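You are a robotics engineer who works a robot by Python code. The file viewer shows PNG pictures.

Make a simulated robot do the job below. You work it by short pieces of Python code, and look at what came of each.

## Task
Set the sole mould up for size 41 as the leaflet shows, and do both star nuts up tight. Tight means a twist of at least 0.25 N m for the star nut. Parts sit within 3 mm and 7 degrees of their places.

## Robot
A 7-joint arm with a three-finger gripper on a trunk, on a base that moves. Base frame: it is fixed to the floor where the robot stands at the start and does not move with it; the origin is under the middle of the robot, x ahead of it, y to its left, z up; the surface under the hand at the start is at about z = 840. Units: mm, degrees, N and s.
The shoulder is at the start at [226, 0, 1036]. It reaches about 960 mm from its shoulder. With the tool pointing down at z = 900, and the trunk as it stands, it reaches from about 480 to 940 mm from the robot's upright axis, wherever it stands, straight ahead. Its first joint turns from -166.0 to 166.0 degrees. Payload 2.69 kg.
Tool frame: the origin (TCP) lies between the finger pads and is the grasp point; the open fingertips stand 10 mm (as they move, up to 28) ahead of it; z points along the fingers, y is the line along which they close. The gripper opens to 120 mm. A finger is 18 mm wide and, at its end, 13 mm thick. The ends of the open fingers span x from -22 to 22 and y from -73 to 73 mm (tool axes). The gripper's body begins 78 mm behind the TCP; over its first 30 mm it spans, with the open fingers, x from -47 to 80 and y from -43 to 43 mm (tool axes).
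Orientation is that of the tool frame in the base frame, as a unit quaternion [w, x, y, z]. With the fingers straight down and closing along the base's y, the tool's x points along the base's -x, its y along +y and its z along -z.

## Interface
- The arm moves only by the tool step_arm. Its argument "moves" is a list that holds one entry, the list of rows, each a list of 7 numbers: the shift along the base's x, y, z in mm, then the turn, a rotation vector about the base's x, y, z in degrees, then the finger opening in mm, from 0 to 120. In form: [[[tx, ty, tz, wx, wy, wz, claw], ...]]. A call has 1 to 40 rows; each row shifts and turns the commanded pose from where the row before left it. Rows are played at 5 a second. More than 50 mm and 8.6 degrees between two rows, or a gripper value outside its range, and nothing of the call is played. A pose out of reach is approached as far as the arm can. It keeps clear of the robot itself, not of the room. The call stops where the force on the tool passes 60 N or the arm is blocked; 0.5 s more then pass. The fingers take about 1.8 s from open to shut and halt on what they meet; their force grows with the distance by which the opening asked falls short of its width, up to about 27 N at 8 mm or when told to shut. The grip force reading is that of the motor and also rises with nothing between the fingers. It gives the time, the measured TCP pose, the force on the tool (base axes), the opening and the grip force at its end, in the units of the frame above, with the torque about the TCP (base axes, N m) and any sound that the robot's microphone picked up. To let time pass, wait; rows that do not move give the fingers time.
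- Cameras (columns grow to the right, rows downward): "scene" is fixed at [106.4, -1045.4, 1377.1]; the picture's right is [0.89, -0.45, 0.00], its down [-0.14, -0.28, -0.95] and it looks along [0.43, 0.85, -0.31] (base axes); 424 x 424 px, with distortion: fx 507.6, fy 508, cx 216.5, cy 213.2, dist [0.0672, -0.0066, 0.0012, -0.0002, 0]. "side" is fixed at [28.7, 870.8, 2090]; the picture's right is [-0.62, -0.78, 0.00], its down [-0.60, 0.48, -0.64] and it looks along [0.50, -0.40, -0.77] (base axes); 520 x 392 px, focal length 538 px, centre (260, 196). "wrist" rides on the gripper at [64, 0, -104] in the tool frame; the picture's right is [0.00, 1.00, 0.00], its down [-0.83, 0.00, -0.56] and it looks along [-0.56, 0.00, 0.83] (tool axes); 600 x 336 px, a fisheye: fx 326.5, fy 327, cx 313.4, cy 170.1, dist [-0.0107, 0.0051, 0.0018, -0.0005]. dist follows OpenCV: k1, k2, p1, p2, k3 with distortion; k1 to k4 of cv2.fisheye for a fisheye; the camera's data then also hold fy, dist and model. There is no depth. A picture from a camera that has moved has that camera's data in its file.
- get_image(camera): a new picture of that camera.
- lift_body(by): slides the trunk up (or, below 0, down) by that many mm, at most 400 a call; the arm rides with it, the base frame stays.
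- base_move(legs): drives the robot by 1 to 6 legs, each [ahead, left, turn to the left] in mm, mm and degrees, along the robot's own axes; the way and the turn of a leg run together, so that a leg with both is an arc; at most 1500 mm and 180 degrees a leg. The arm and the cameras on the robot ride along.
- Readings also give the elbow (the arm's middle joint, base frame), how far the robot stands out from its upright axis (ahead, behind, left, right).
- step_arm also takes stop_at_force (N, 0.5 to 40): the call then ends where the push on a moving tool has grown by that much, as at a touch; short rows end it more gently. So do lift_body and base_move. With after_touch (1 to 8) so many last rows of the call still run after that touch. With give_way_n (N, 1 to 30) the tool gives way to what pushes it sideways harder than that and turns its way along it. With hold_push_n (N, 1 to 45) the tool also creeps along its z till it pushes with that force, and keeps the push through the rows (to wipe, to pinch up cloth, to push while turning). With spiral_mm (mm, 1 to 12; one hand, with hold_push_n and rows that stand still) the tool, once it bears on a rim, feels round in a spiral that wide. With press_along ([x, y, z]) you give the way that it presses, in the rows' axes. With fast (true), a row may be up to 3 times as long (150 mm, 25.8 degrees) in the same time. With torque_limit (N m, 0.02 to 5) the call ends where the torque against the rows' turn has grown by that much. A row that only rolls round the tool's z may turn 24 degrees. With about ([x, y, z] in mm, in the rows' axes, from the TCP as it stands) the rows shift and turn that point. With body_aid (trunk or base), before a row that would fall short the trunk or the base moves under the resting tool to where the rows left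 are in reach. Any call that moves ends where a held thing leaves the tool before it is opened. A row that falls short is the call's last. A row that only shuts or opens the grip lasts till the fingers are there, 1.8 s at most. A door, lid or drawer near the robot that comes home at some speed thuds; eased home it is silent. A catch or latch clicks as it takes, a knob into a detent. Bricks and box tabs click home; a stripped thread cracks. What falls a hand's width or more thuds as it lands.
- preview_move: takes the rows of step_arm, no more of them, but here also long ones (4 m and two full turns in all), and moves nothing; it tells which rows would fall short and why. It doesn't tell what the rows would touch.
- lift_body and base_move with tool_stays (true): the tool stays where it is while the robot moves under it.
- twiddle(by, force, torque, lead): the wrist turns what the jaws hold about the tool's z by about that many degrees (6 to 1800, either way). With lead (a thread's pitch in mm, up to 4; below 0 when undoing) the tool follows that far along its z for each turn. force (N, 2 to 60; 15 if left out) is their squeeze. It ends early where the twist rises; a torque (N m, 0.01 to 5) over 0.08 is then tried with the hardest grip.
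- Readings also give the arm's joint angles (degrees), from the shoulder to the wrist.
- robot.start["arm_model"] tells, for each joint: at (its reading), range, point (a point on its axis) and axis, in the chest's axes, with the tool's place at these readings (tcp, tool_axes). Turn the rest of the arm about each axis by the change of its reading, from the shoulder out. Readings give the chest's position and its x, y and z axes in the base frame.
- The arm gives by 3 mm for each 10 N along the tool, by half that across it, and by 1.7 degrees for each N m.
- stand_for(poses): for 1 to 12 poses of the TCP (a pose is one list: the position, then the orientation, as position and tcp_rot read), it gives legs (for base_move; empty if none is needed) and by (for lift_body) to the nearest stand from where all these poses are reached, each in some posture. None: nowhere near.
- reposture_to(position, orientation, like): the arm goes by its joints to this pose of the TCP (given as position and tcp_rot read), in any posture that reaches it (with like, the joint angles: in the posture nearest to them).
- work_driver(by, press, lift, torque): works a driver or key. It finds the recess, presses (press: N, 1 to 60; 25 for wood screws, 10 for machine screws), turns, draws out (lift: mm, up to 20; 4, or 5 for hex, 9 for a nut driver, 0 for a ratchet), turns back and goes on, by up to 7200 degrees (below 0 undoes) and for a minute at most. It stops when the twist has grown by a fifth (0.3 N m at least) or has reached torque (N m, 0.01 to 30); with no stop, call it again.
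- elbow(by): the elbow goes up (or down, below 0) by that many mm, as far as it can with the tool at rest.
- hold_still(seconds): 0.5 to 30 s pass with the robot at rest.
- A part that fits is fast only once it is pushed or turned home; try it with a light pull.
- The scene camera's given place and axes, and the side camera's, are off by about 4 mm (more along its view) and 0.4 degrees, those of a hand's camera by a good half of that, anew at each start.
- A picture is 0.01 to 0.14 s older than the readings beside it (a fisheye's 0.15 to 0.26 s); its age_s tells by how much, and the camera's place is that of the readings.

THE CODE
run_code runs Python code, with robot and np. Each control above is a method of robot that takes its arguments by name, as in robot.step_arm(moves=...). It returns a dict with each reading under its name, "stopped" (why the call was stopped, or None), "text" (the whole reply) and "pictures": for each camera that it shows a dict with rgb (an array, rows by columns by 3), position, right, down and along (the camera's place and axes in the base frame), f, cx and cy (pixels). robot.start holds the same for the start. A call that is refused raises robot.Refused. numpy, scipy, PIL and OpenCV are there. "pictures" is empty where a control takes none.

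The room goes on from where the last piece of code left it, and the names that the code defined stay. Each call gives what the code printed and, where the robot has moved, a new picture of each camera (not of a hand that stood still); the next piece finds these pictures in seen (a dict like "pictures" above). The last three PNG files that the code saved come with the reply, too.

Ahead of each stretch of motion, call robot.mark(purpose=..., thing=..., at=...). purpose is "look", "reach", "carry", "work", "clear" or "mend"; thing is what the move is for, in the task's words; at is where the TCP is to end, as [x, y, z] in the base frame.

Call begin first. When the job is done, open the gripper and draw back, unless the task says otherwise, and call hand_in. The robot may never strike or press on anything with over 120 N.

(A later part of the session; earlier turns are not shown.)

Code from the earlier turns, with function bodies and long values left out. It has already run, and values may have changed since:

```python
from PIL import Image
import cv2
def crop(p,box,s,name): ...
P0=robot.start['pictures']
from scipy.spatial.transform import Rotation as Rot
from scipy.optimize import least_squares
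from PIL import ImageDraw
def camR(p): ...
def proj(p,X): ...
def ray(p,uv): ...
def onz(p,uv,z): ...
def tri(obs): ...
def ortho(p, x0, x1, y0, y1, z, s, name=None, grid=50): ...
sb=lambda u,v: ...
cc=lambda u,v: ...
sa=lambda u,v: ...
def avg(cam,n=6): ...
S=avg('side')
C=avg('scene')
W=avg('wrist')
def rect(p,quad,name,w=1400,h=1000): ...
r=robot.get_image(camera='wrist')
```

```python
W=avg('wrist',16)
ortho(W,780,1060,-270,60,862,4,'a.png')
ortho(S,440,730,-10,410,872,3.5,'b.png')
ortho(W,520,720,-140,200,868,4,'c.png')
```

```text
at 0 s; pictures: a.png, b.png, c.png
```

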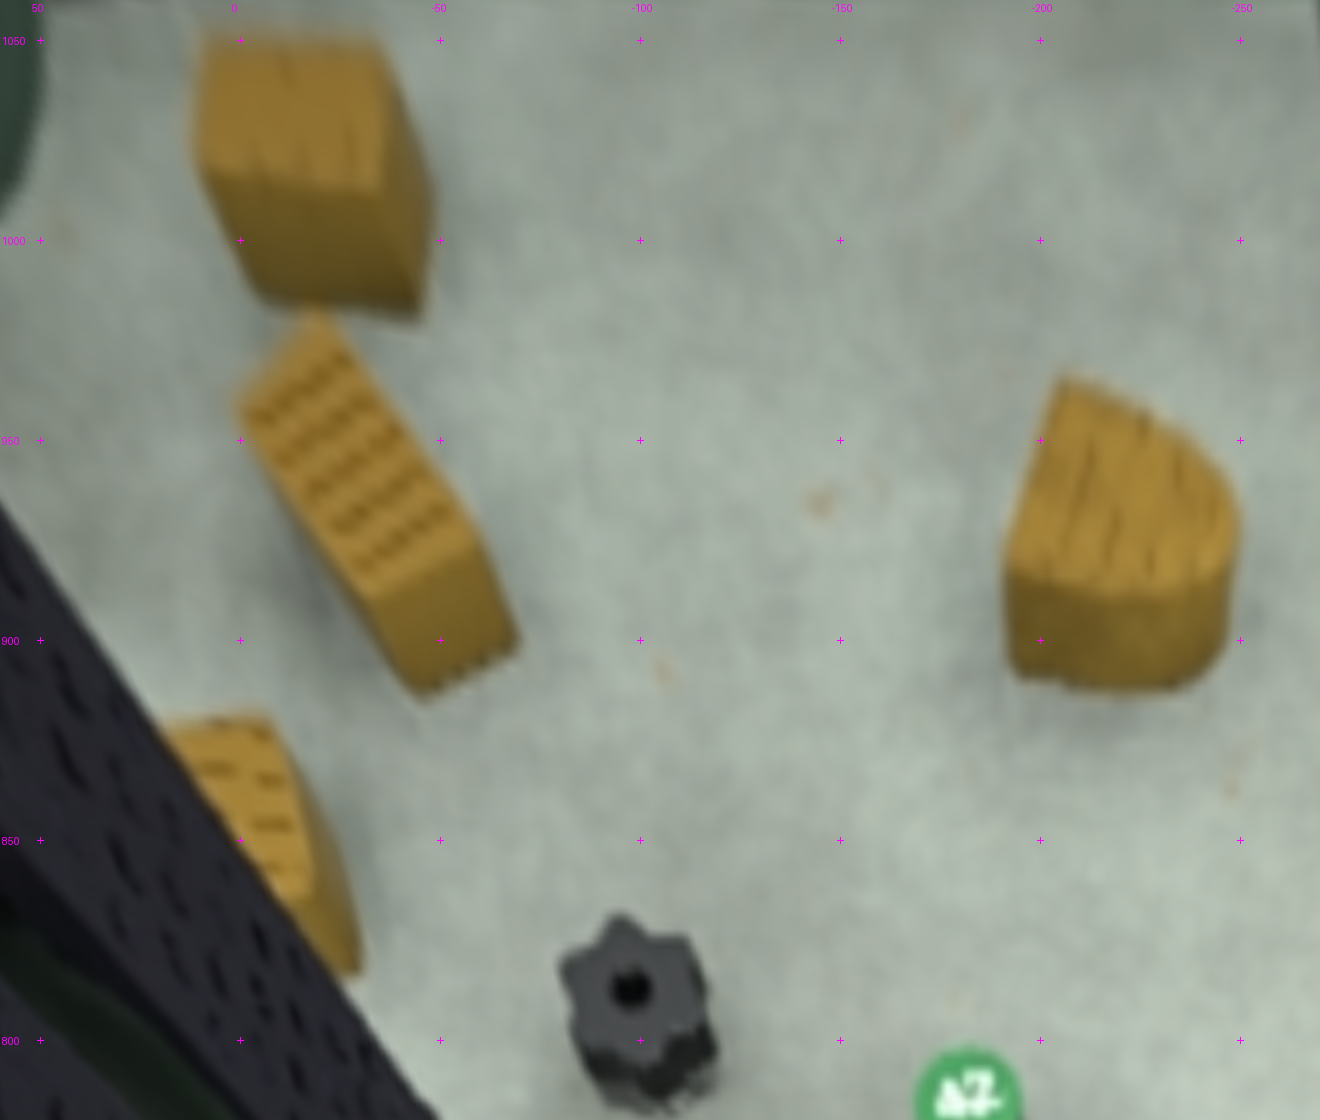

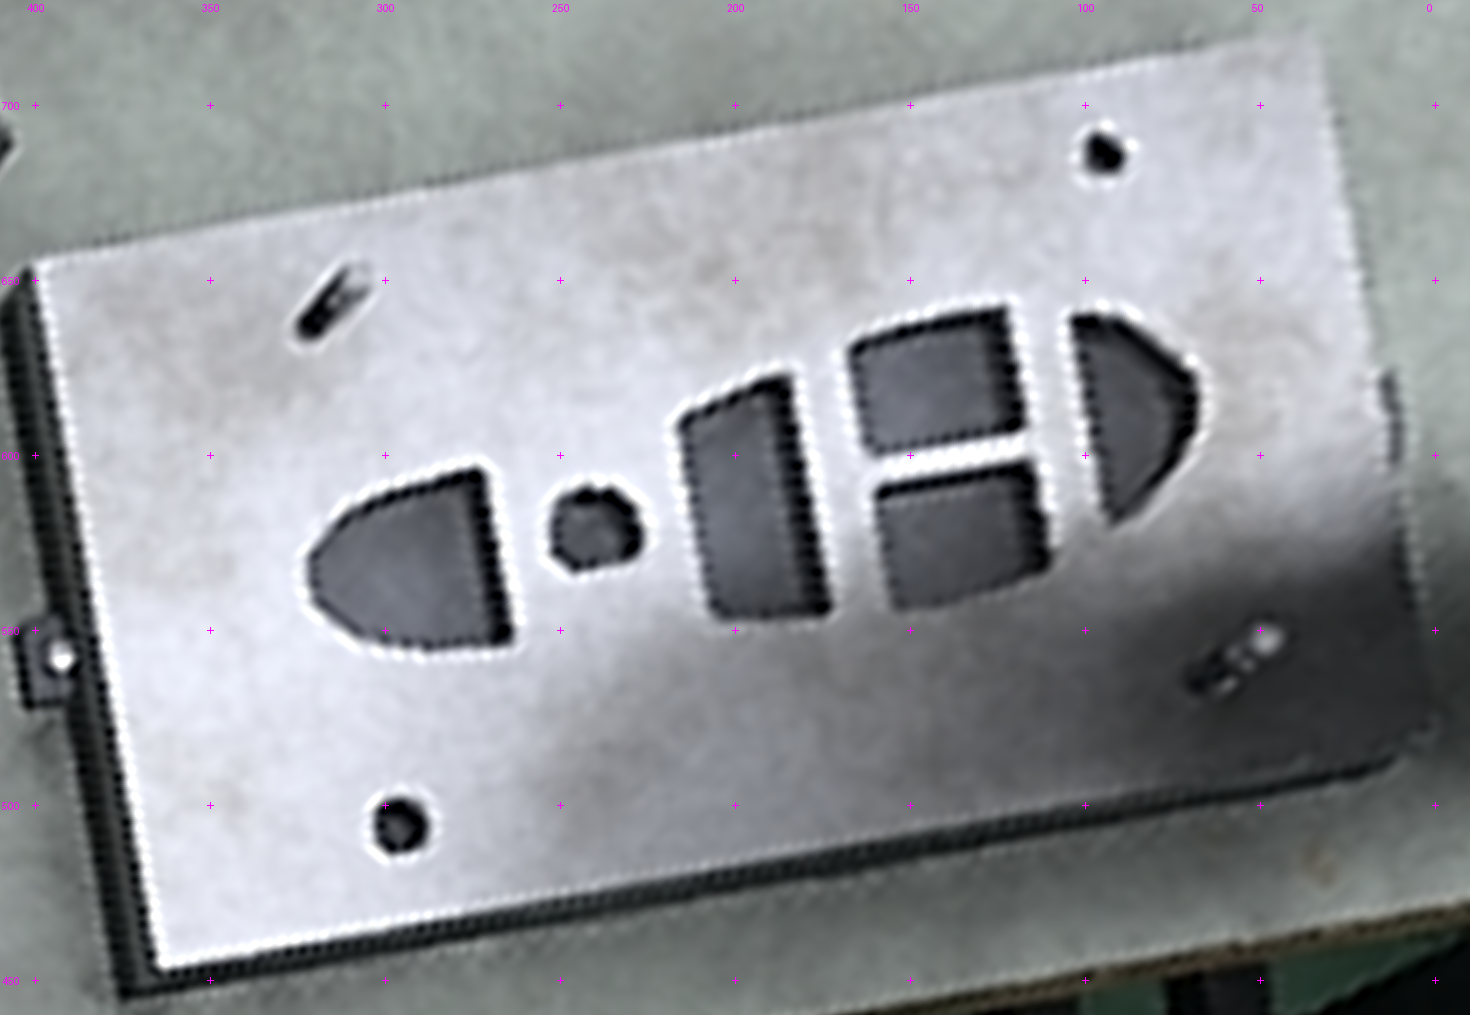

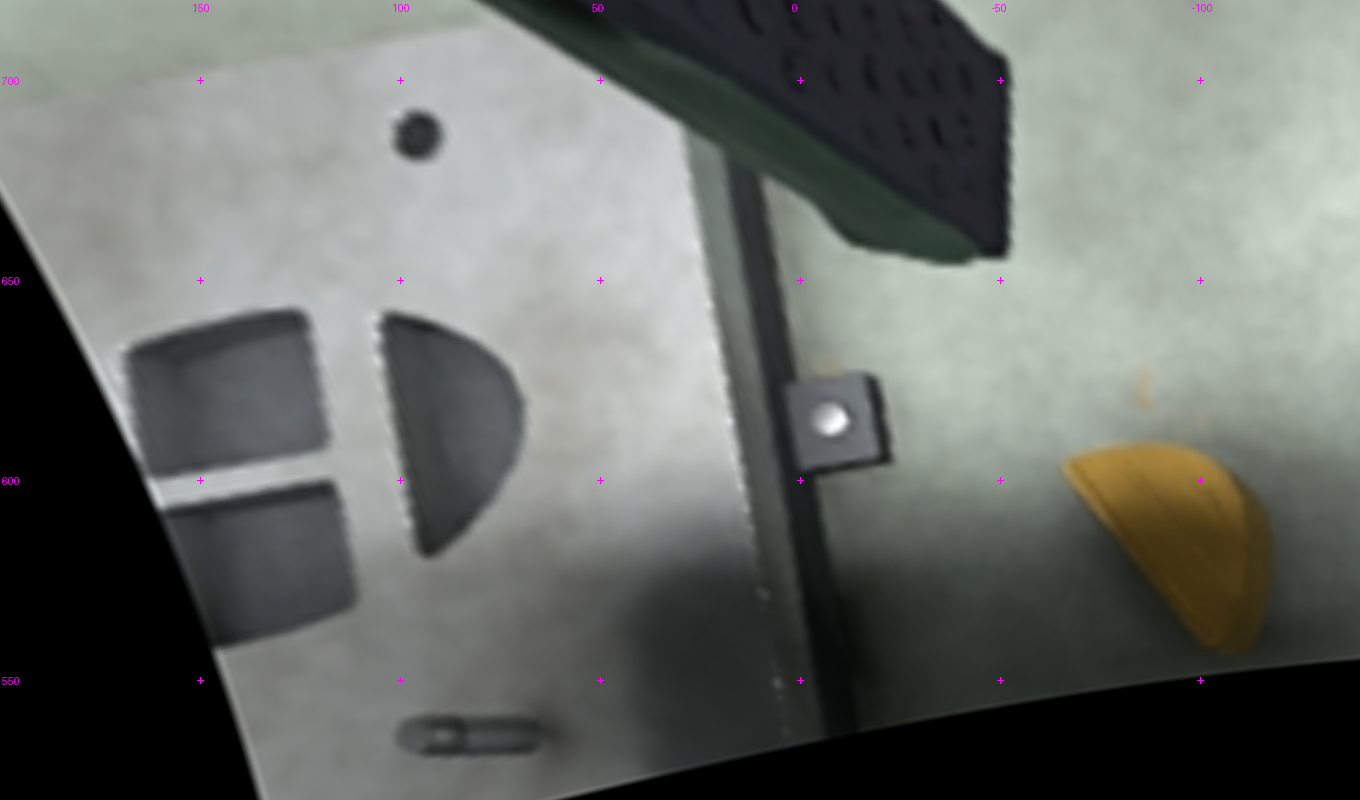

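```python
from scipy.spatial.transform import Slerp
from scipy.interpolate import PchipInterpolator
st={'r':robot.start,'g':120.}
LOG=[]
def Rq(q): return Rot.from_quat([q[1],q[2],q[3],q[0]])
RD=Rot.from_matrix(np.diag([-1.,1,-1]))
def Ryaw(y): return Rot.from_euler('z',y,degrees=True)*RD
def qof(R):
    q=R.as_quat(); return [q[3],q[0],q[1],q[2]]
def pos(): return np.array(st['r']['position'],float)
def rot(): return Rq(st['r']['tcp_rot'])
st['yaw']=0.
def yaw():
    M=(rot()*RD.inv()).as_matrix(); y=np.degrees(np.arctan2(M[1,0],M[0,0]))
    return y+360*round((st['yaw']-y)/360)
def rep(r):
    st['r']=r; LOG.append({k:v for k,v in r.items() if k!='pictures'})
    z=rot().as_matrix()[:,2]
    print('t',r['t'],'pos',pos(),'yaw %.2f'%yaw(),'lean',np.degrees(z[:2]),'F',r['contact_force'],'T',r['wrist_torque'],'gap',r['finger_gap'],r['finger_force'],'stop',r['stopped'])
    ex={k:v for k,v in r.items() if k not in robot.start}
    print('   J',r['joint angles'],'elbow',r['elbow'],ex if ex else '')
    return r
def path_rows(wps,y1=None,g1=None,v=40,w=8.0,rad=30,yspan=(0,1),gspan=(0,1),p0=None,level=True):
    p0=pos() if p0 is None else np.array(p0,float)
    P=[p0]+[np.array(a,float) for a in wps]
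    pts=[P[0]]
    for i in range(1,len(P)-1):
        a,b=P[i-1]-P[i],P[i+1]-P[i]; la,lb=np.linalg.norm(a),np.linalg.norm(b)
        A=P[i]+a/la*min(rad,la*.5); B=P[i]+b/lb*min(rad,lb*.5)
        for t in np.linspace(0,1,12): pts.append((1-t)**2*A+2*t*(1-t)*P[i]+t*t*B)
    pts.append(P[-1]); pts=np.array(pts)
    s=np.r_[0,np.cumsum(np.linalg.norm(np.diff(pts,axis=0),axis=1)+1e-9)]; L=s[-1]
    y0=yaw(); y1=y0 if y1 is None else y1; g0=st['g']; g1=g0 if g1 is None else g1
    u=np.linspace(0,1,600)
    fy=lambda u:np.clip((u-yspan[0])/(yspan[1]-yspan[0]),0,1)
    cost=np.r_[0,np.cumsum(np.maximum(np.diff(u)*L/v,np.abs(np.diff(fy(u)))*abs(y1-y0)/w))]
    T=cost[-1]; n=int(np.ceil(T+ (2 if T>1.5 else 1 if T>.4 else 0))); n=max(n,1)
    wt=np.minimum(1,np.minimum(np.arange(n)+.5,n-.5-np.arange(n))/2.); c=np.r_[0,np.cumsum(wt)]/wt.sum()*T
    uu=np.interp(c,cost,u)
    X=np.stack([np.interp(uu*L,s,pts[:,k]) for k in range(3)],1); Y=y0+(y1-y0)*fy(uu)
    tilt=(rot()*Ryaw(y0).inv()).as_rotvec() if level else np.zeros(3)
    Rs=[Rot.from_rotvec(tilt*(1-a))*Ryaw(y) for a,y in zip(uu,Y)]
    G=g0+(g1-g0)*np.clip((uu-gspan[0])/(gspan[1]-gspan[0]),0,1)
    if abs(g1-g0)<25: G=np.where(uu>gspan[0],g1,g0)
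    rows=[list(X[i+1]-X[i])+list((Rs[i+1]*Rs[i].inv()).as_rotvec(degrees=True))+[float(G[i+1])] for i in range(n)]
    return [[float(a) for a in r] for r in rows],y1,g1
def go(wps,y1=None,g1=None,opts={},dry=False,**k):
    rows,y1,g1=path_rows(wps,y1,g1,**k)
    pv=robot.preview_move(moves=[rows])
    if dry: print(len(rows),pv['text']); return
    st['pv']=pv['text']
    r=robot.step_arm(moves=[rows],**opts); st['yaw']=y1; st['g']=g1
    return rep(r)
def step(rows,**opts):
    rows=[[float(a) for a in r] for r in rows]
    r=robot.step_arm(moves=[rows],**opts); st['g']=rows[-1][6]; st['yaw']+=sum(a[5] for a in rows)
    return rep(r)
V={}
def snap(name,n=12):
    p=avg('wrist',n); p['tcp']=pos(); p['R']=rot(); p['gap']=st['r']['finger_gap']; V[name]=p; return p
W['tcp']=pos();W['R']=rot();W['gap']=120;V['start']=W
go([[590,-95,975],[590,-95,935]],40,56,gspan=(0,.8),yspan=(0,.85),dry=True)
robot.mark(purpose='reach',thing='toe insert',at=[590,-95,882])
go([[590,-95,975],[590,-95,935]],40,56,gspan=(0,.8),yspan=(0,.85))
p=snap('toe_pre')
crop(p,(0,0,600,336),2.5,'a.png')
ortho(p,540,640,-150,-40,865,10,'b.png',10)
print(p['position'],p['R'].inv().apply(p['position']-p['tcp']),p['R'].inv().apply(camR(p)))
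```

```text
8 every row is in reach
t 2.0 pos [590.1 -94.7 935.8] yaw 40.13 lean [ 0.15 -0.07] F [-1.0, 0.0, -0.5] T [0.01, 0.0, -0.02] gap 55.8 0.2 stop None
   J [-50.8, 105.7, 75.7, 124.1, 69.2, 92.6, 64.1] elbow [470.3, 246.4, 1143.5] {"joints allow a turn about the tool's z of": [110.0, -240.0]}
[ 541.7 -136.2 1037.5] [  63.63   -0.79 -101.77] [[ 0.01  1.   -0.  ]
 [-0.83  0.   -0.56]
 [-0.56  0.    0.83]]
at 2 s; pictures: scene, wrist, side, a.png, b.png
```

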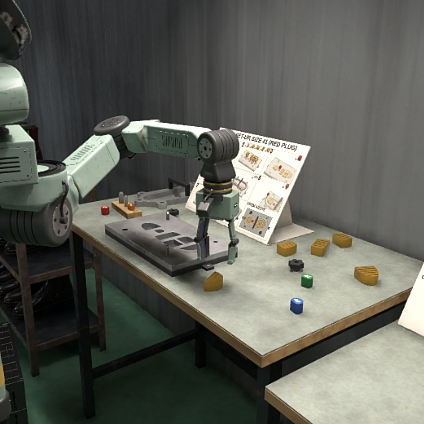

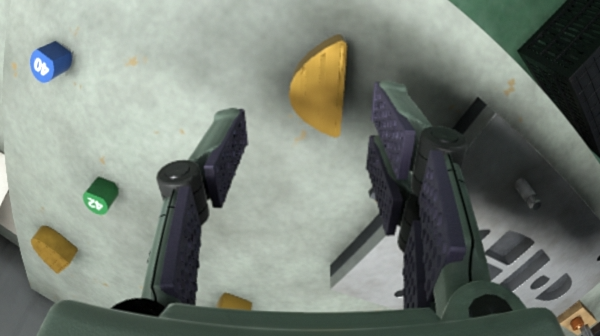

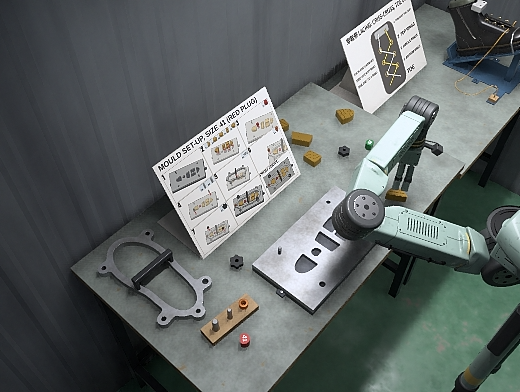

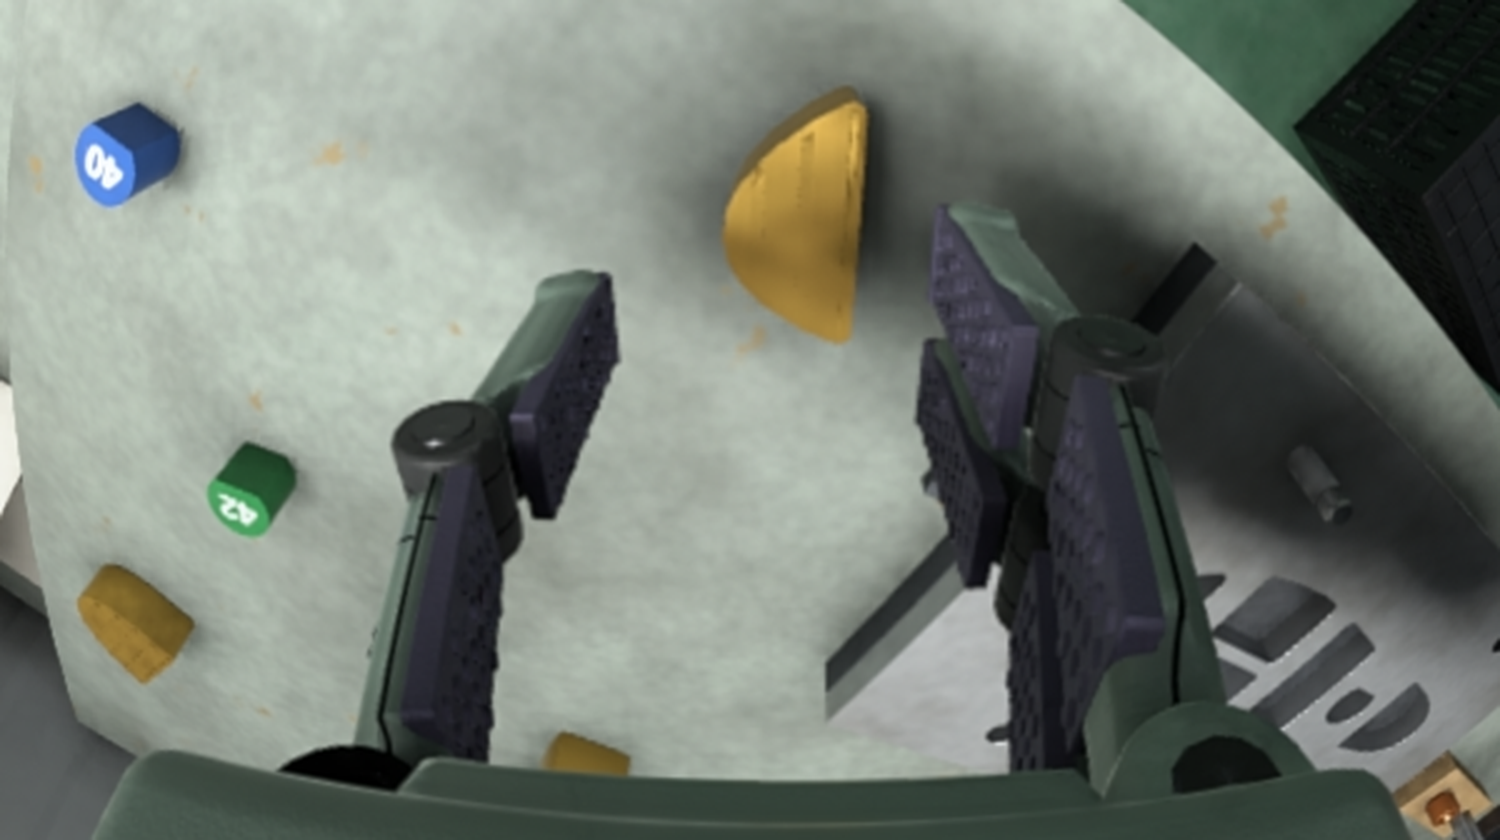

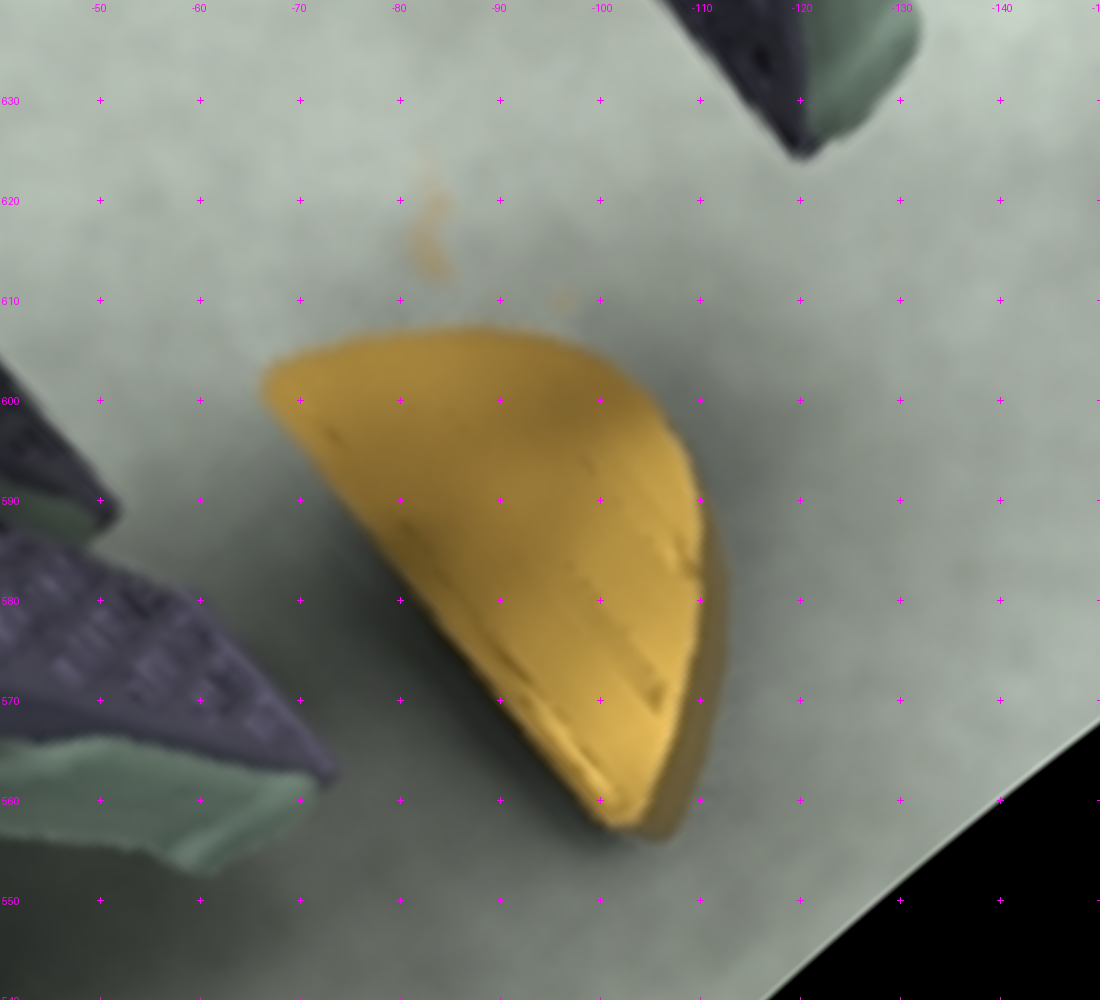

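```python
print(st['r']['text'])
for q in [st['r']['pictures'].get('wrist'),seen['wrist'],robot.get_image(camera='wrist')['pictures']['wrist'],V['start'],P0['wrist']]:
    if q: print(q['position'],q['right']*1000,q['down']*1000,q['along']*1000,q['age_s'])
np.set_printoptions(precision=4)
for k in V: print(k,V[k]['R'].inv().apply(camR(V[k])),V[k]['R'].inv().apply(V[k]['position']-V[k]['tcp']))
np.set_printoptions(precision=2)
def gcrop(p,box,s,name,grid=10,gain=1):
    a=np.clip(255*(p['rgb']/255.)**(1/gain),0,255).astype(np.uint8)
    im=Image.fromarray(a).crop(box); im=im.resize((int(im.width*s),int(im.height*s)),Image.BICUBIC); d=ImageDraw.Draw(im)
    if grid:
      for u in range(-(-box[0]//grid)*grid,box[2],grid):
        d.text(((u+.5-box[0])*s-8,1),str(u),fill=(255,0,255))
        for v in range(-(-box[1]//grid)*grid,box[3],grid):
            a,b=(u+.5-box[0])*s,(v+.5-box[1])*s; d.line([a-2,b,a+2,b],fill=(255,0,255)); d.line([a,b-2,a,b+2],fill=(255,0,255))
      for v in range(-(-box[1]//grid)*grid,box[3],grid): d.text((1,(v+.5-box[1])*s-5),str(v),fill=(255,0,255))
    if name: im.save(name)
    return im
gcrop(p,(200,60,420,240),6,'a.png',gain=1.4)
gcrop(W,(120,80,480,200),4,'b.png',gain=1.4)
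C2=avg('scene',3);rect(C2,[cc(562,29),cc(924,106),cc(750,499),cc(421,348)],'c.png')
```

```text
t: 2.0
position: [590.1, -94.7, 935.8]
tcp_rot: [0.001, -0.343, 0.939, -0.001]
contact_force: [-1.0, 0.0, -0.5]
wrist_torque: [0.01, 0.0, -0.02]
finger_gap: 55.8
finger_force: 0.2
joint angles: [-50.8, 105.7, 75.7, 124.1, 69.2, 92.6, 64.1]
elbow: [470.3, 246.4, 1143.5]
joints allow a turn about the tool's z of: [110.0, -240.0]
trunk travel left (down, up): [-613.0, 0.0]
robot x, y, heading: [3.0, -0.1, -0.1]
stands out: [638.0, 306.0, 309.0, 306.0]
chest position: [126.3, -0.1, 1035.5]
chest axes: [[1.0, 0.0, 0.0], [0.0, 1.0, 0.0], [0.0, 0.0, 1.0]]
[ 541.7 -136.2 1037.5] [-648.7  761.1   -2.3] [631.5 540.  556.4] [ 424.7  359.5 -830.9] 0.254
[ 541.7 -136.2 1037.5] [-648.7  761.1   -2.3] [631.5 540.  556.4] [ 424.7  359.5 -830.9] 0.254
[ 537.2 -212.5 1182.2] [  -3.4 1000.     2. ] [830.7   1.7 556.6] [ 556.6    3.6 -830.8] 0.228
[ 537.2 -212.5 1182.2] [  -3.4 1000.     2. ] [830.7   1.7 556.6] [ 556.6    3.6 -830.8] 0.228
start [[ 0.0034  1.     -0.004 ]
 [-0.8308  0.0006 -0.5566]
 [-0.5566  0.0052  0.8308]] [  63.       -0.807  -103.4986]
toe_pre [[ 0.0054  1.     -0.0003]
 [-0.8315  0.0044 -0.5554]
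 [-0.5554  0.0032  0.8316]] [  63.6323   -0.7933 -101.7743]
at 2 s; pictures: a.png, b.png, c.png
```

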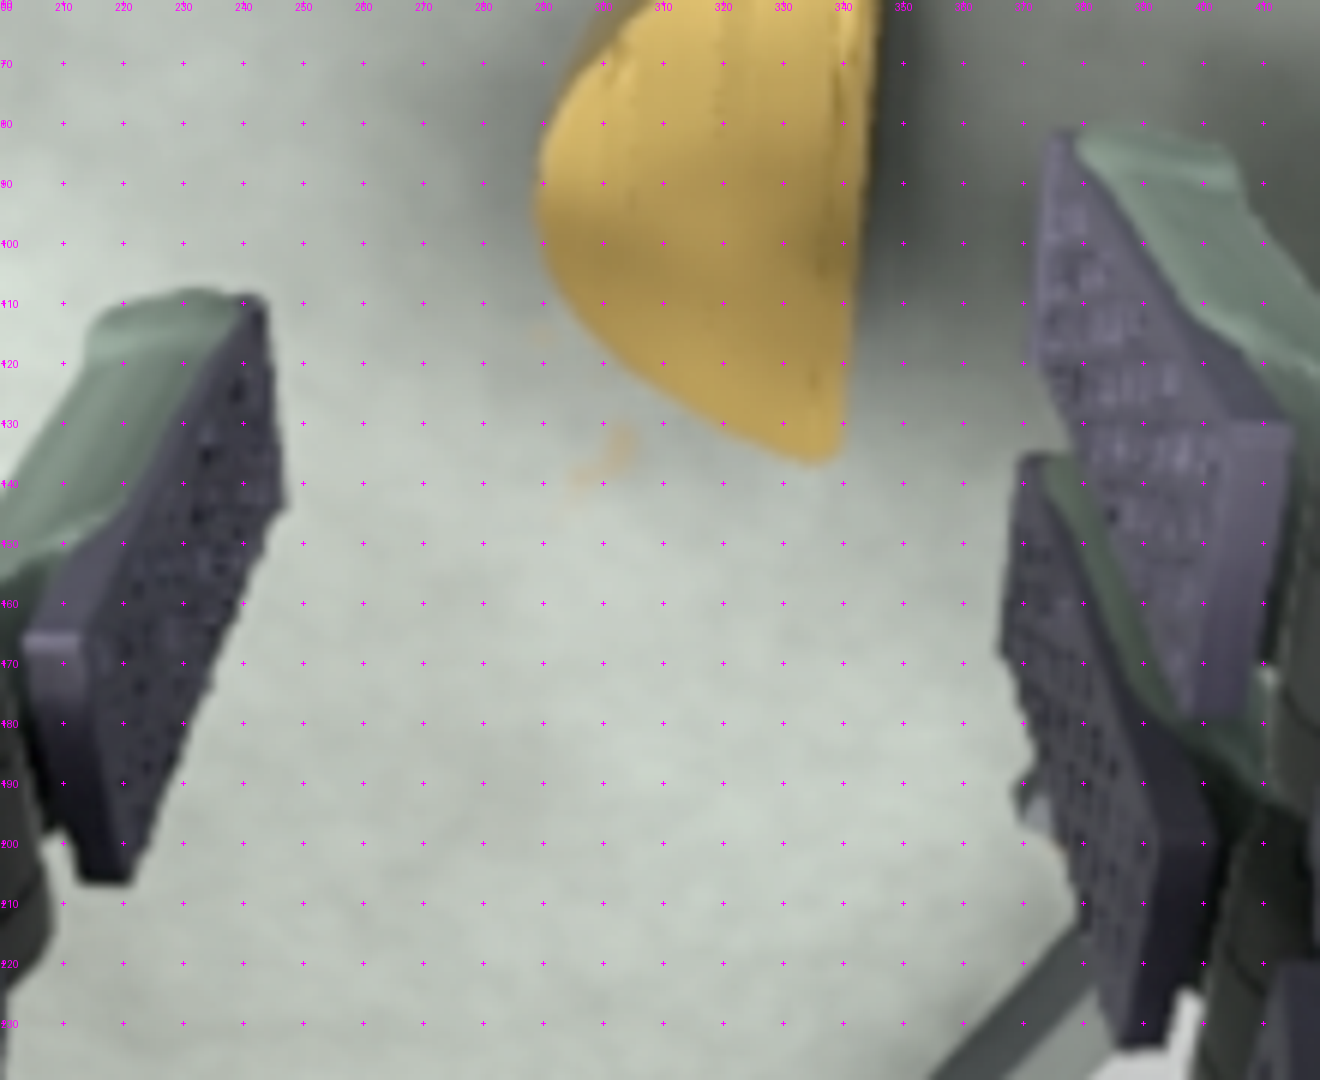

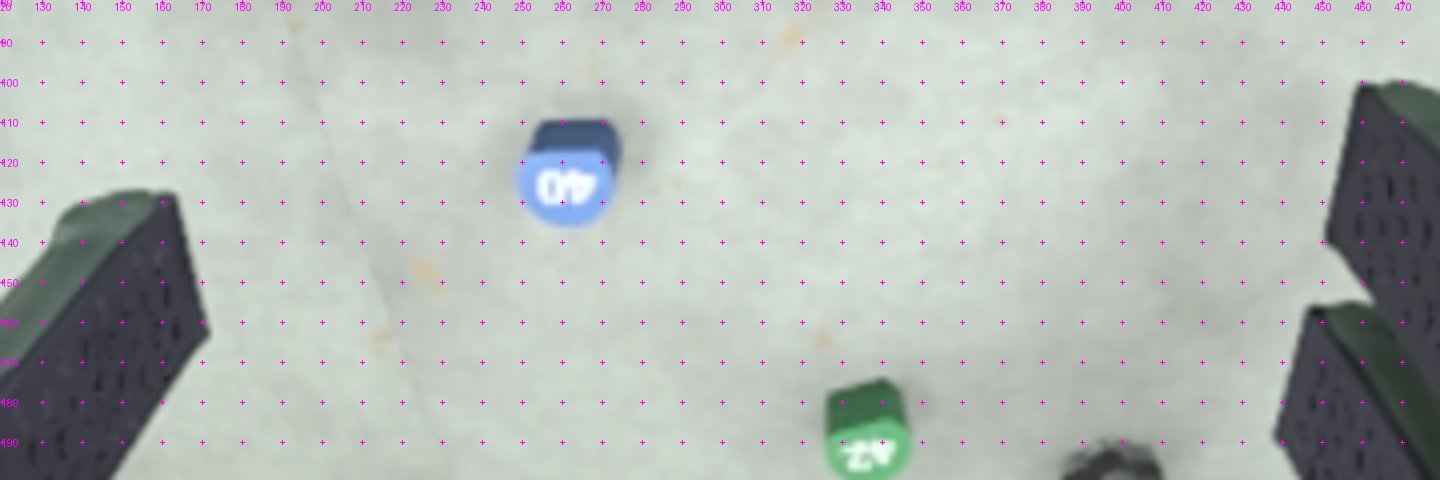

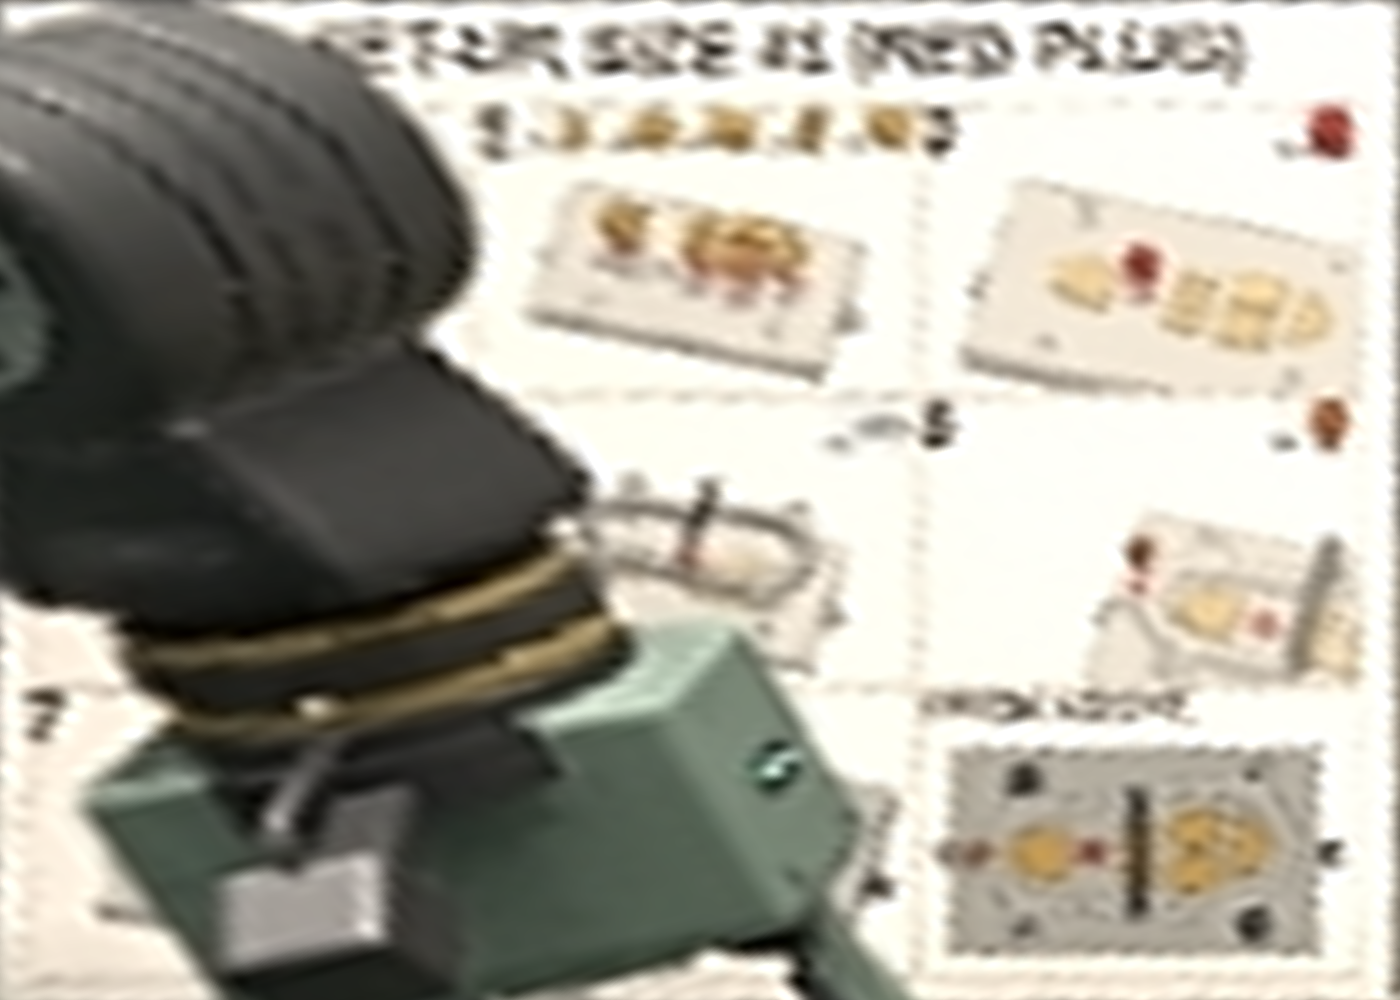

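```python
K={k:W[k] for k in ['f','fy','cx','cy','dist','model']}
def mkcam(t,Rm): return dict(K,position=np.array(t,float),right=Rm[0],down=Rm[1],along=Rm[2])
R0=Rot.from_matrix(np.array([[0.0044,1,-0.002],[-0.8311,0.0025,-0.556],[-0.556,0.0042,0.8312]]))
t0=np.array([63.4,-.8,-102.8])
o56=np.array([(243.5,108.5),(247.5,144),(374.3,80.7),(371,120.5),(369.3,135),(366,168)])
o120=np.array([(163.5,127.5),(172,163),(458.5,100.3),(450.7,139.5),(446.5,156),(437.5,189)])
def tips(g,z,w=9,c=13): return np.array([[w,-g/2,z],[-w,-g/2,z],[c+w,g/2,z],[c-w,g/2,z],[-c+w,g/2,z],[-c-w,g/2,z]])
def f(x):
    cam=mkcam(t0+x[:3],(R0*Rot.from_rotvec(x[3:6],degrees=True)).as_matrix())
    return np.r_[(proj(cam,tips(55.9,x[6],x[8],x[9]))-o56).ravel()/.5,(proj(cam,tips(120,x[7],x[8],x[9]))-o120).ravel()/.5,x[:3]/2,x[3:6]/.25,(x[7]-10)/.4,(x[8]-9)/.5,(x[9]-13)/.5]
s=least_squares(f,np.r_[np.zeros(6),26,10,9,13]);print(s.x,np.sqrt(np.diag(np.linalg.inv(s.jac.T@s.jac))),s.fun)
# two-view triangulation
a25=lambda u,v:np.array([u/2.5-.5,v/2.5-.5]); w4=lambda u,v:np.array([220+u/4-.5,v/4-.5])
for n,a,b in [('stain',(333,153),(394,354)),('stain2',(256,401),(423,658)),('stain3',(455,328),(601,440)),('blue',(103,164),(166,508)),('green',(236,509),(469,775)),('toe far corner',(843,341),(940,217)),('holeR',(1000,734),(1317,526)),('pocket corner',(1335,605),(1440,192))]:
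    print(n,*tri([(p,a25(*a)),(W,w4(*b))]))
```

```text
[ 0.91  2.8  -0.86 -0.13  0.07  0.23 26.77 10.03  8.97 12.9 ] [0.48 0.58 0.49 0.2  0.22 0.12 0.48 0.39 0.07 0.09] [ 1.04  0.06  0.14  0.28  0.1   1.36 -0.36 -1.66 -0.12  0.56 -0.73  0.4  -0.45 -0.66 -0.2   0.94  0.87 -0.34 -0.72  0.24 -0.02 -0.87  0.5  -0.25
  0.46  1.4  -0.43 -0.52  0.3   0.92  0.09 -0.06 -0.21]
stain [ 662.75 -206.17  825.7 ] [array([-0. ,  0.2]), array([-0.1, -0.1])]
stain2 [ 767.06 -195.94  824.1 ] [array([0.1, 0.6]), array([-0.3, -0.3])]
stain3 [ 688.37 -144.58  826.07] [array([0.1, 0.8]), array([-0.4, -0.4])]
blue [ 699.7  -271.49  849.33] [array([-0.1,  1.1]), array([-0.4, -0.6])]
green [ 795.25 -181.63  849.35] [array([0.4, 1.1]), array([-0.7, -0.5])]
toe far corner [605.7  -62.43 856.48] [array([0.6, 1.6]), array([-0.8, -0.5])]
holeR [695.11 111.86 849.76] [array([1.2, 0.2]), array([-0.8,  0.4])]
pocket corner [557.5   50.44 924.84] [array([-6.7,  6.4]), array([ 0.6, -5.6])]
at 2 s; pictures: none, as the robot has not moved
```

```python
MX=s.x[:6].copy()
def toolpose(p):
    # tool pose implied by the camera's given pose
    Rt=camR(p).T@R0.as_matrix()
    return p['position']-Rt@t0,Rt
def fix(p,mx=None,e=None):
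    mx=MX if mx is None else mx
    T,Rt=toolpose(p)
    if e is None: e=p.get('e')
    if e is not None: T=T+e[:3]; Rt=Rot.from_rotvec(e[3:],degrees=True).as_matrix()@Rt
    Rm=(R0*Rot.from_rotvec(mx[3:6],degrees=True)).as_matrix()@Rt.T
    q=mkcam(T+Rt@(t0+mx[:3]),Rm); q['rgb']=p['rgb']; q['T']=T; q['Rt']=Rt; return q
for n,a,b in [('stain',(333,153),(394,354)),('stain2',(256,401),(423,658)),('stain3',(455,328),(601,440)),('blue',(103,164),(166,508)),('green',(236,509),(469,775)),('toe far corner',(843,341),(940,217)),('holeR',(1000,734),(1317,526)),('s5',(36,167),(26,593))]:
    print(n,*tri([(fix(p),a25(*a)),(fix(W),w4(*b))]))
for n,a,b,c in [('holeR',(1317,526),(1073,128),(542,487)),('blue',(166,508),None,(868,720)),('green',(469,775),None,(909,624)),('nut',(715,834),None,(864,567)),('stain',(394,354),None,(747,728)),('s5',(26,593),None,(990,793))]:
    print(n,'W+C',*tri([(fix(W),w4(*a)),(C,cc(*c))]))
    if b: print(n,'W+S',*tri([(fix(W),w4(*a)),(S,sb(*b))]))
```

```text
stain [ 661.59 -204.01  827.04] [array([-0.1,  1.1]), array([-0.4, -0.6])]
stain2 [ 766.06 -193.42  825.34] [array([0.3, 1.1]), array([-0.6, -0.6])]
stain3 [ 687.48 -142.3   826.42] [array([0.2, 1.5]), array([-0.7, -0.7])]
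blue [ 698.58 -269.01  851.06] [array([-0.1,  2. ]), array([-0.7, -1.1])]
green [ 794.13 -178.96  850.67] [array([0.5, 1.6]), array([-0.9, -0.8])]
toe far corner [605.6  -57.99 851.58] [array([0.9, 2.1]), array([-1.2, -0.7])]
holeR [693.82 116.15 848.75] [array([1. , 0.2]), array([-0.6,  0.3])]
s5 [ 742.3  -322.21  824.25] [array([-0. ,  1.1]), array([-0.4, -0.7])]
holeR W+C [676.7   92.66 875.98] [array([ 2. , -2.6]), array([1.6, 0. ])]
holeR W+S [684.12  94.93 872.37] [array([0. , 1.3]), array([0.4, 0.5])]
blue W+C [ 688.06 -264.    869.98] [array([ 0.7, -2.2]), array([ 1.1, -0.5])]
green W+C [ 776.32 -179.12  871.03] [array([ 0.6, -2.1]), array([ 0.9, -0.6])]
nut W+C [801.81 -97.95 869.75] [array([ 0.5, -1.8]), array([ 0.8, -0.6])]
stain W+C [ 653.46 -202.78  843.82] [array([ 1. , -2.5]), array([ 1.3, -0.4])]
s5 W+C [ 729.57 -314.73  843.05] [array([ 0.6, -2. ]), array([ 1.1, -0.7])]
at 2 s; pictures: none, as the robot has not moved
```

```python
rep(robot.hold_still(seconds=.5))
p2=snap('toe_pre2')
print(p2['position'],p2['along']*1000,p2['right']*1000,p2['age_s'])
g1=cv2.cvtColor(p['rgb'],cv2.COLOR_RGB2GRAY);g2=cv2.cvtColor(p2['rgb'],cv2.COLOR_RGB2GRAY)
pts=np.float32([a25(103,164),a25(236,509),a25(843,341),a25(1348,705),a25(333,153),a25(1197,245)])
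n,_,_=cv2.calcOpticalFlowPyrLK(g1,g2,pts,None);print(n-pts)
```

```text
t 2.5 pos [590.  -94.9 936.3] yaw 40.13 lean [ 0.15 -0.07] F [0.4, 1.2, 1.4] T [-0.02, 0.01, -0.02] gap 55.8 0.2 stop None
   J [-50.8, 105.7, 75.6, 124.1, 69.1, 92.6, 64.2] elbow [470.3, 246.4, 1143.5] {'mean force': [-0.37, 0.02, -0.42]}
[ 541.5 -136.3 1037.9] [ 425.4  358.8 -830.8] [-647.6  762.    -2.6] 0.228
[[-5.16  1.7 ]
 [-3.15  3.33]
 [-1.49  2.48]
 [ 2.34  2.81]
 [-3.29  0.48]
 [ 3.26  1.84]]
at 3 s; pictures: scene, wrist, side
```

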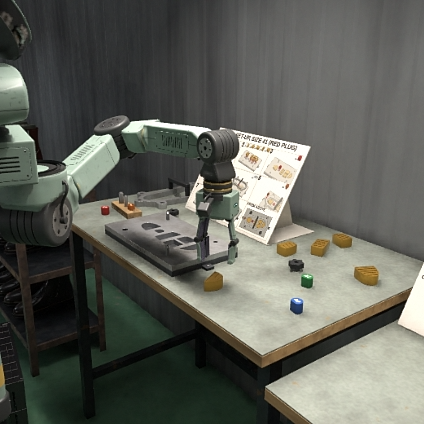

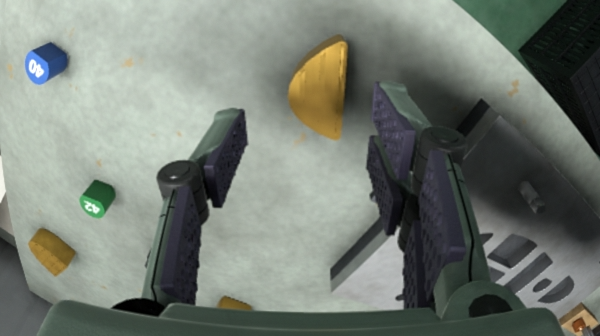

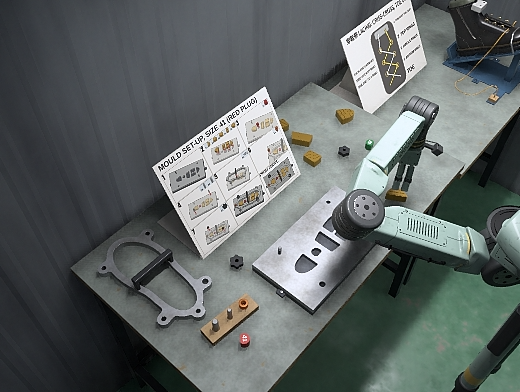

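```python
del V['toe_pre']
L=[('stain',(333,153),(394,354)),('stain2',(256,401),(423,658)),('stain3',(455,328),(601,440)),('blue',(103,164),(166,508)),('green',(236,509),(469,775)),('toe far corner',(843,341),(940,217)),('holeR',(1000,734),(1317,526)),('s5',(36,167),(26,593))]
pts=np.float32([a25(*a) for n,a,b in L]); n2,_,_=cv2.calcOpticalFlowPyrLK(g1,g2,pts,None,winSize=(15,15))
for (n,a,b),uv in zip(L,n2): print(n,*tri([(fix(p2),uv),(fix(W),w4(*b))]))
def rortho(p,c,yw,z,hw,s,name=None,grid=10,over=None,gain=1):
    # picture turned by yw: up = local +x, left = local +y
    hx,hy=(hw,hw) if np.isscalar(hw) else hw
    a=hx-(np.arange(int(2*hx*s))+.5)/s; b=hy-(np.arange(int(2*hy*s))+.5)/s
    A,B=np.meshgrid(a,b,indexing='ij'); cs,sn=np.cos(np.radians(yw)),np.sin(np.radians(yw))
    X=np.stack([c[0]+cs*A-sn*B,c[1]+sn*A+cs*B,np.full_like(A,z)],-1)
    uv=proj(p,X).astype(np.float32); im=cv2.remap(p['rgb'],uv[...,0],uv[...,1],cv2.INTER_CUBIC)
    if gain!=1: im=np.clip(255*(im/255.)**(1/gain),0,255).astype(np.uint8)
    I=Image.fromarray(im); d=ImageDraw.Draw(I)
    if grid:
        for x in np.arange(-(hx//grid)*grid,hx,grid):
            d.text((2,(hx-x)*s-5),str(int(x)),fill=(255,0,255))
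            for y in np.arange(-(hy//grid)*grid,hy,grid):
                u,v=(hy-y)*s,(hx-x)*s; k=8 if x==0 and y==0 else 2
                d.line([u-k,v,u+k,v],fill=(255,0,255)); d.line([u,v-k,u,v+k],fill=(255,0,255))
        for y in np.arange(-(hy//grid)*grid,hy,grid): d.text(((hy-y)*s-8,2),str(int(y)),fill=(255,0,255))
    for Q,col in (over or []):
        Q=np.atleast_2d(Q)
        if Q.shape[1]==3: Q=np.atleast_2d(onz(p,proj(p,Q),z))
        D=Q[:,:2]-np.array(c[:2]); x=cs*D[:,0]+sn*D[:,1]; y=-sn*D[:,0]+cs*D[:,1]
        for u,v in zip((hy-y)*s,(hx-x)*s): d.ellipse([u-1,v-1,u+1,v+1],fill=col)
    if name: I.save(name)
    return I
def side_by(ims,name):
    I=Image.new('RGB',(sum(i.width for i in ims),max(i.height for i in ims))); x=0
    for i in ims: I.paste(i,(x,0)); x+=i.width
    I.save(name)
side_by([rortho(fix(q),(590,-95),38,864,38,9) for q in (p2,W)],'a.png')
side_by([rortho(fix(q),(600,170),10,866,(110,170),2.5,grid=50) for q in (p2,W)],'b.png')
```

```text
stain [ 659.06 -204.06  834.61] [array([-0.1,  0.9]), array([-0.3, -0.5])]
stain2 [ 759.13 -193.43  837.04] [array([0.1, 0.4]), array([-0.2, -0.2])]
stain3 [ 684.   -143.68  835.4 ] [array([0.2, 0.9]), array([-0.4, -0.4])]
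blue [ 693.86 -267.01  861.41] [array([-0.1,  1.5]), array([-0.5, -0.8])]
green [ 786.63 -179.34  861.1 ] [array([0.3, 0.8]), array([-0.5, -0.4])]
toe far corner [603.62 -62.38 862.07] [array([0.7, 1.5]), array([-0.9, -0.5])]
holeR [686.49 101.8  863.9 ] [array([0.6, 0.1]), array([-0.4,  0.2])]
s5 [ 733.74 -317.74  838.8 ] [array([-0. ,  1.4]), array([-0.5, -0.8])]
at 3 s; pictures: a.png, b.png
```

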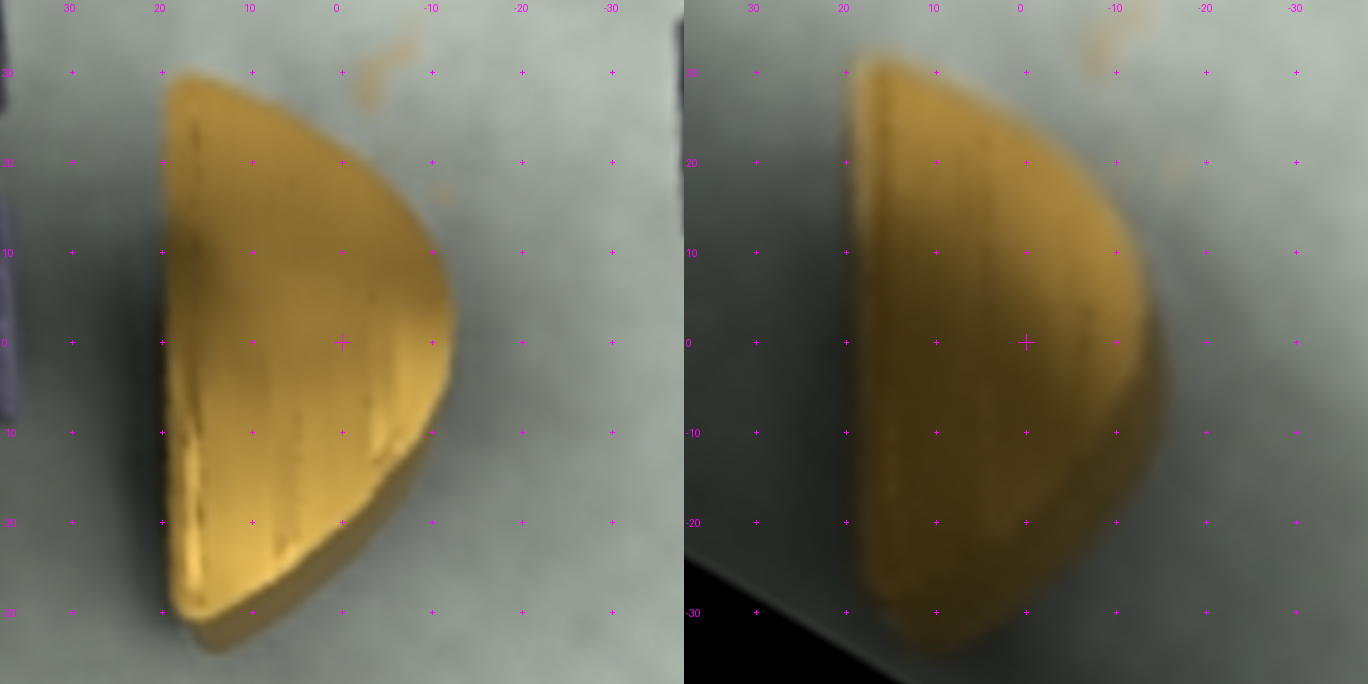

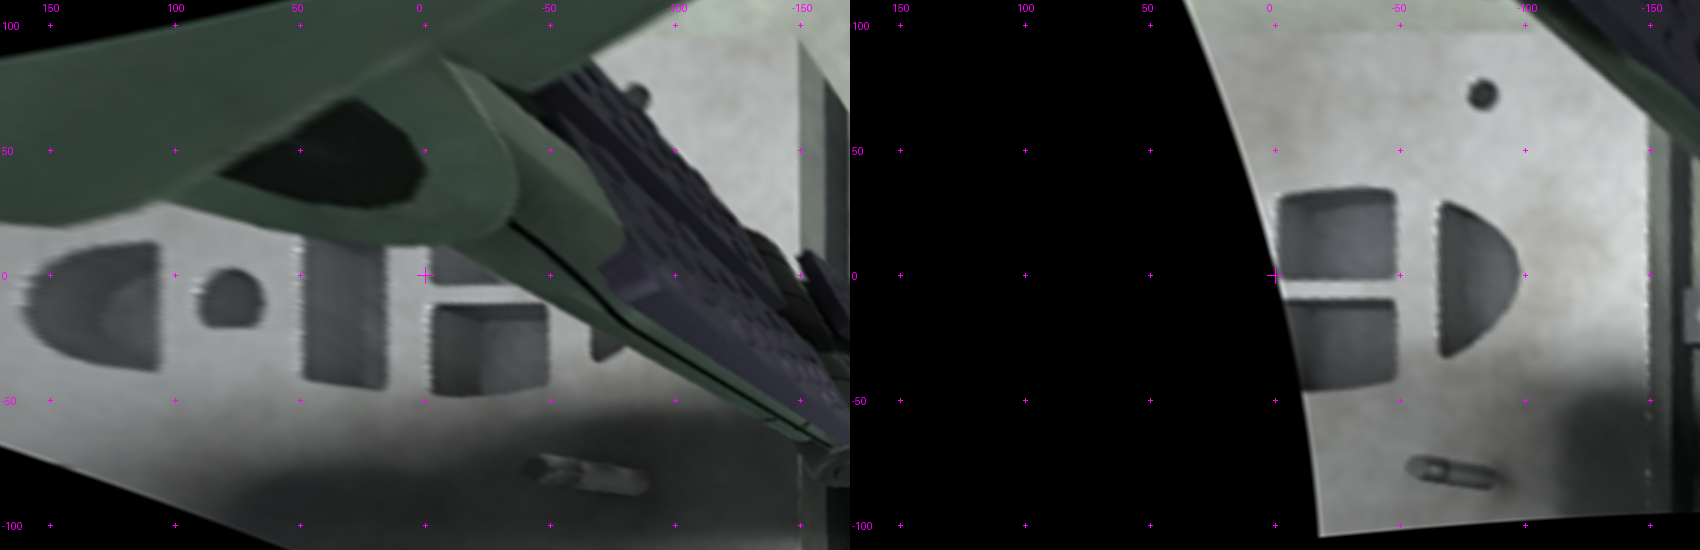

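```python
def go(wps,y1=None,g1=None,opts={},dry=False,tail=2,extra=[],**k):
    rows,y1,g1=path_rows(wps,y1,g1,**k)
    pv=robot.preview_move(moves=[rows])
    if dry or 'every row is in reach' not in pv['text']: print('NOT MOVED',len(rows),pv['text']); return
    rows=rows+[[float(a) for a in e] for e in extra]; g1=rows[-1][6]
    rows=rows+[[0.]*6+[g1]]*tail
    r=robot.step_arm(moves=[rows],**opts); st['yaw']=y1; st['g']=g1
    return rep(r)
def G(g): return [0,0,0,0,0,0,g]
go([[589,-91.2,905],[589,-91.2,882.5]],38.4,44,v=20,tail=0,extra=[G(20)],yspan=(0,.6))
rep(robot.hold_still(seconds=.5))
p=snap('toe_grip'); print(fix(p)['T'])
rortho(fix(p),pos(),yaw(),864,40,10,'a.png')
```

```text
t 4.5 pos [589.2 -90.3 881.9] yaw 38.28 lean [-0.33  0.25] F [-1.0, -0.3, 0.0] T [0.0, 0.01, 0.01] gap 32.3 26.4 stop None
   J [-50.8, 102.1, 82.3, 126.9, 75.5, 89.1, 65.0] elbow [475.1, 250.3, 1116.4] {"joints allow a turn about the tool's z of": [110.0, -240.0]}
t 5.0 pos [589.2 -90.3 881.9] yaw 38.28 lean [-0.33  0.25] F [-0.4, 0.5, 0.1] T [0.05, -0.01, 0.0] gap 32.3 27.3 stop None
   J [-50.8, 102.1, 82.3, 126.9, 75.5, 89.1, 65.0] elbow [475.1, 250.3, 1116.4] {'mean force': [-0.44, 0.19, -0.02]}
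[587.68 -92.5  881.84]
at 5 s; pictures: scene, wrist, side, a.png
```

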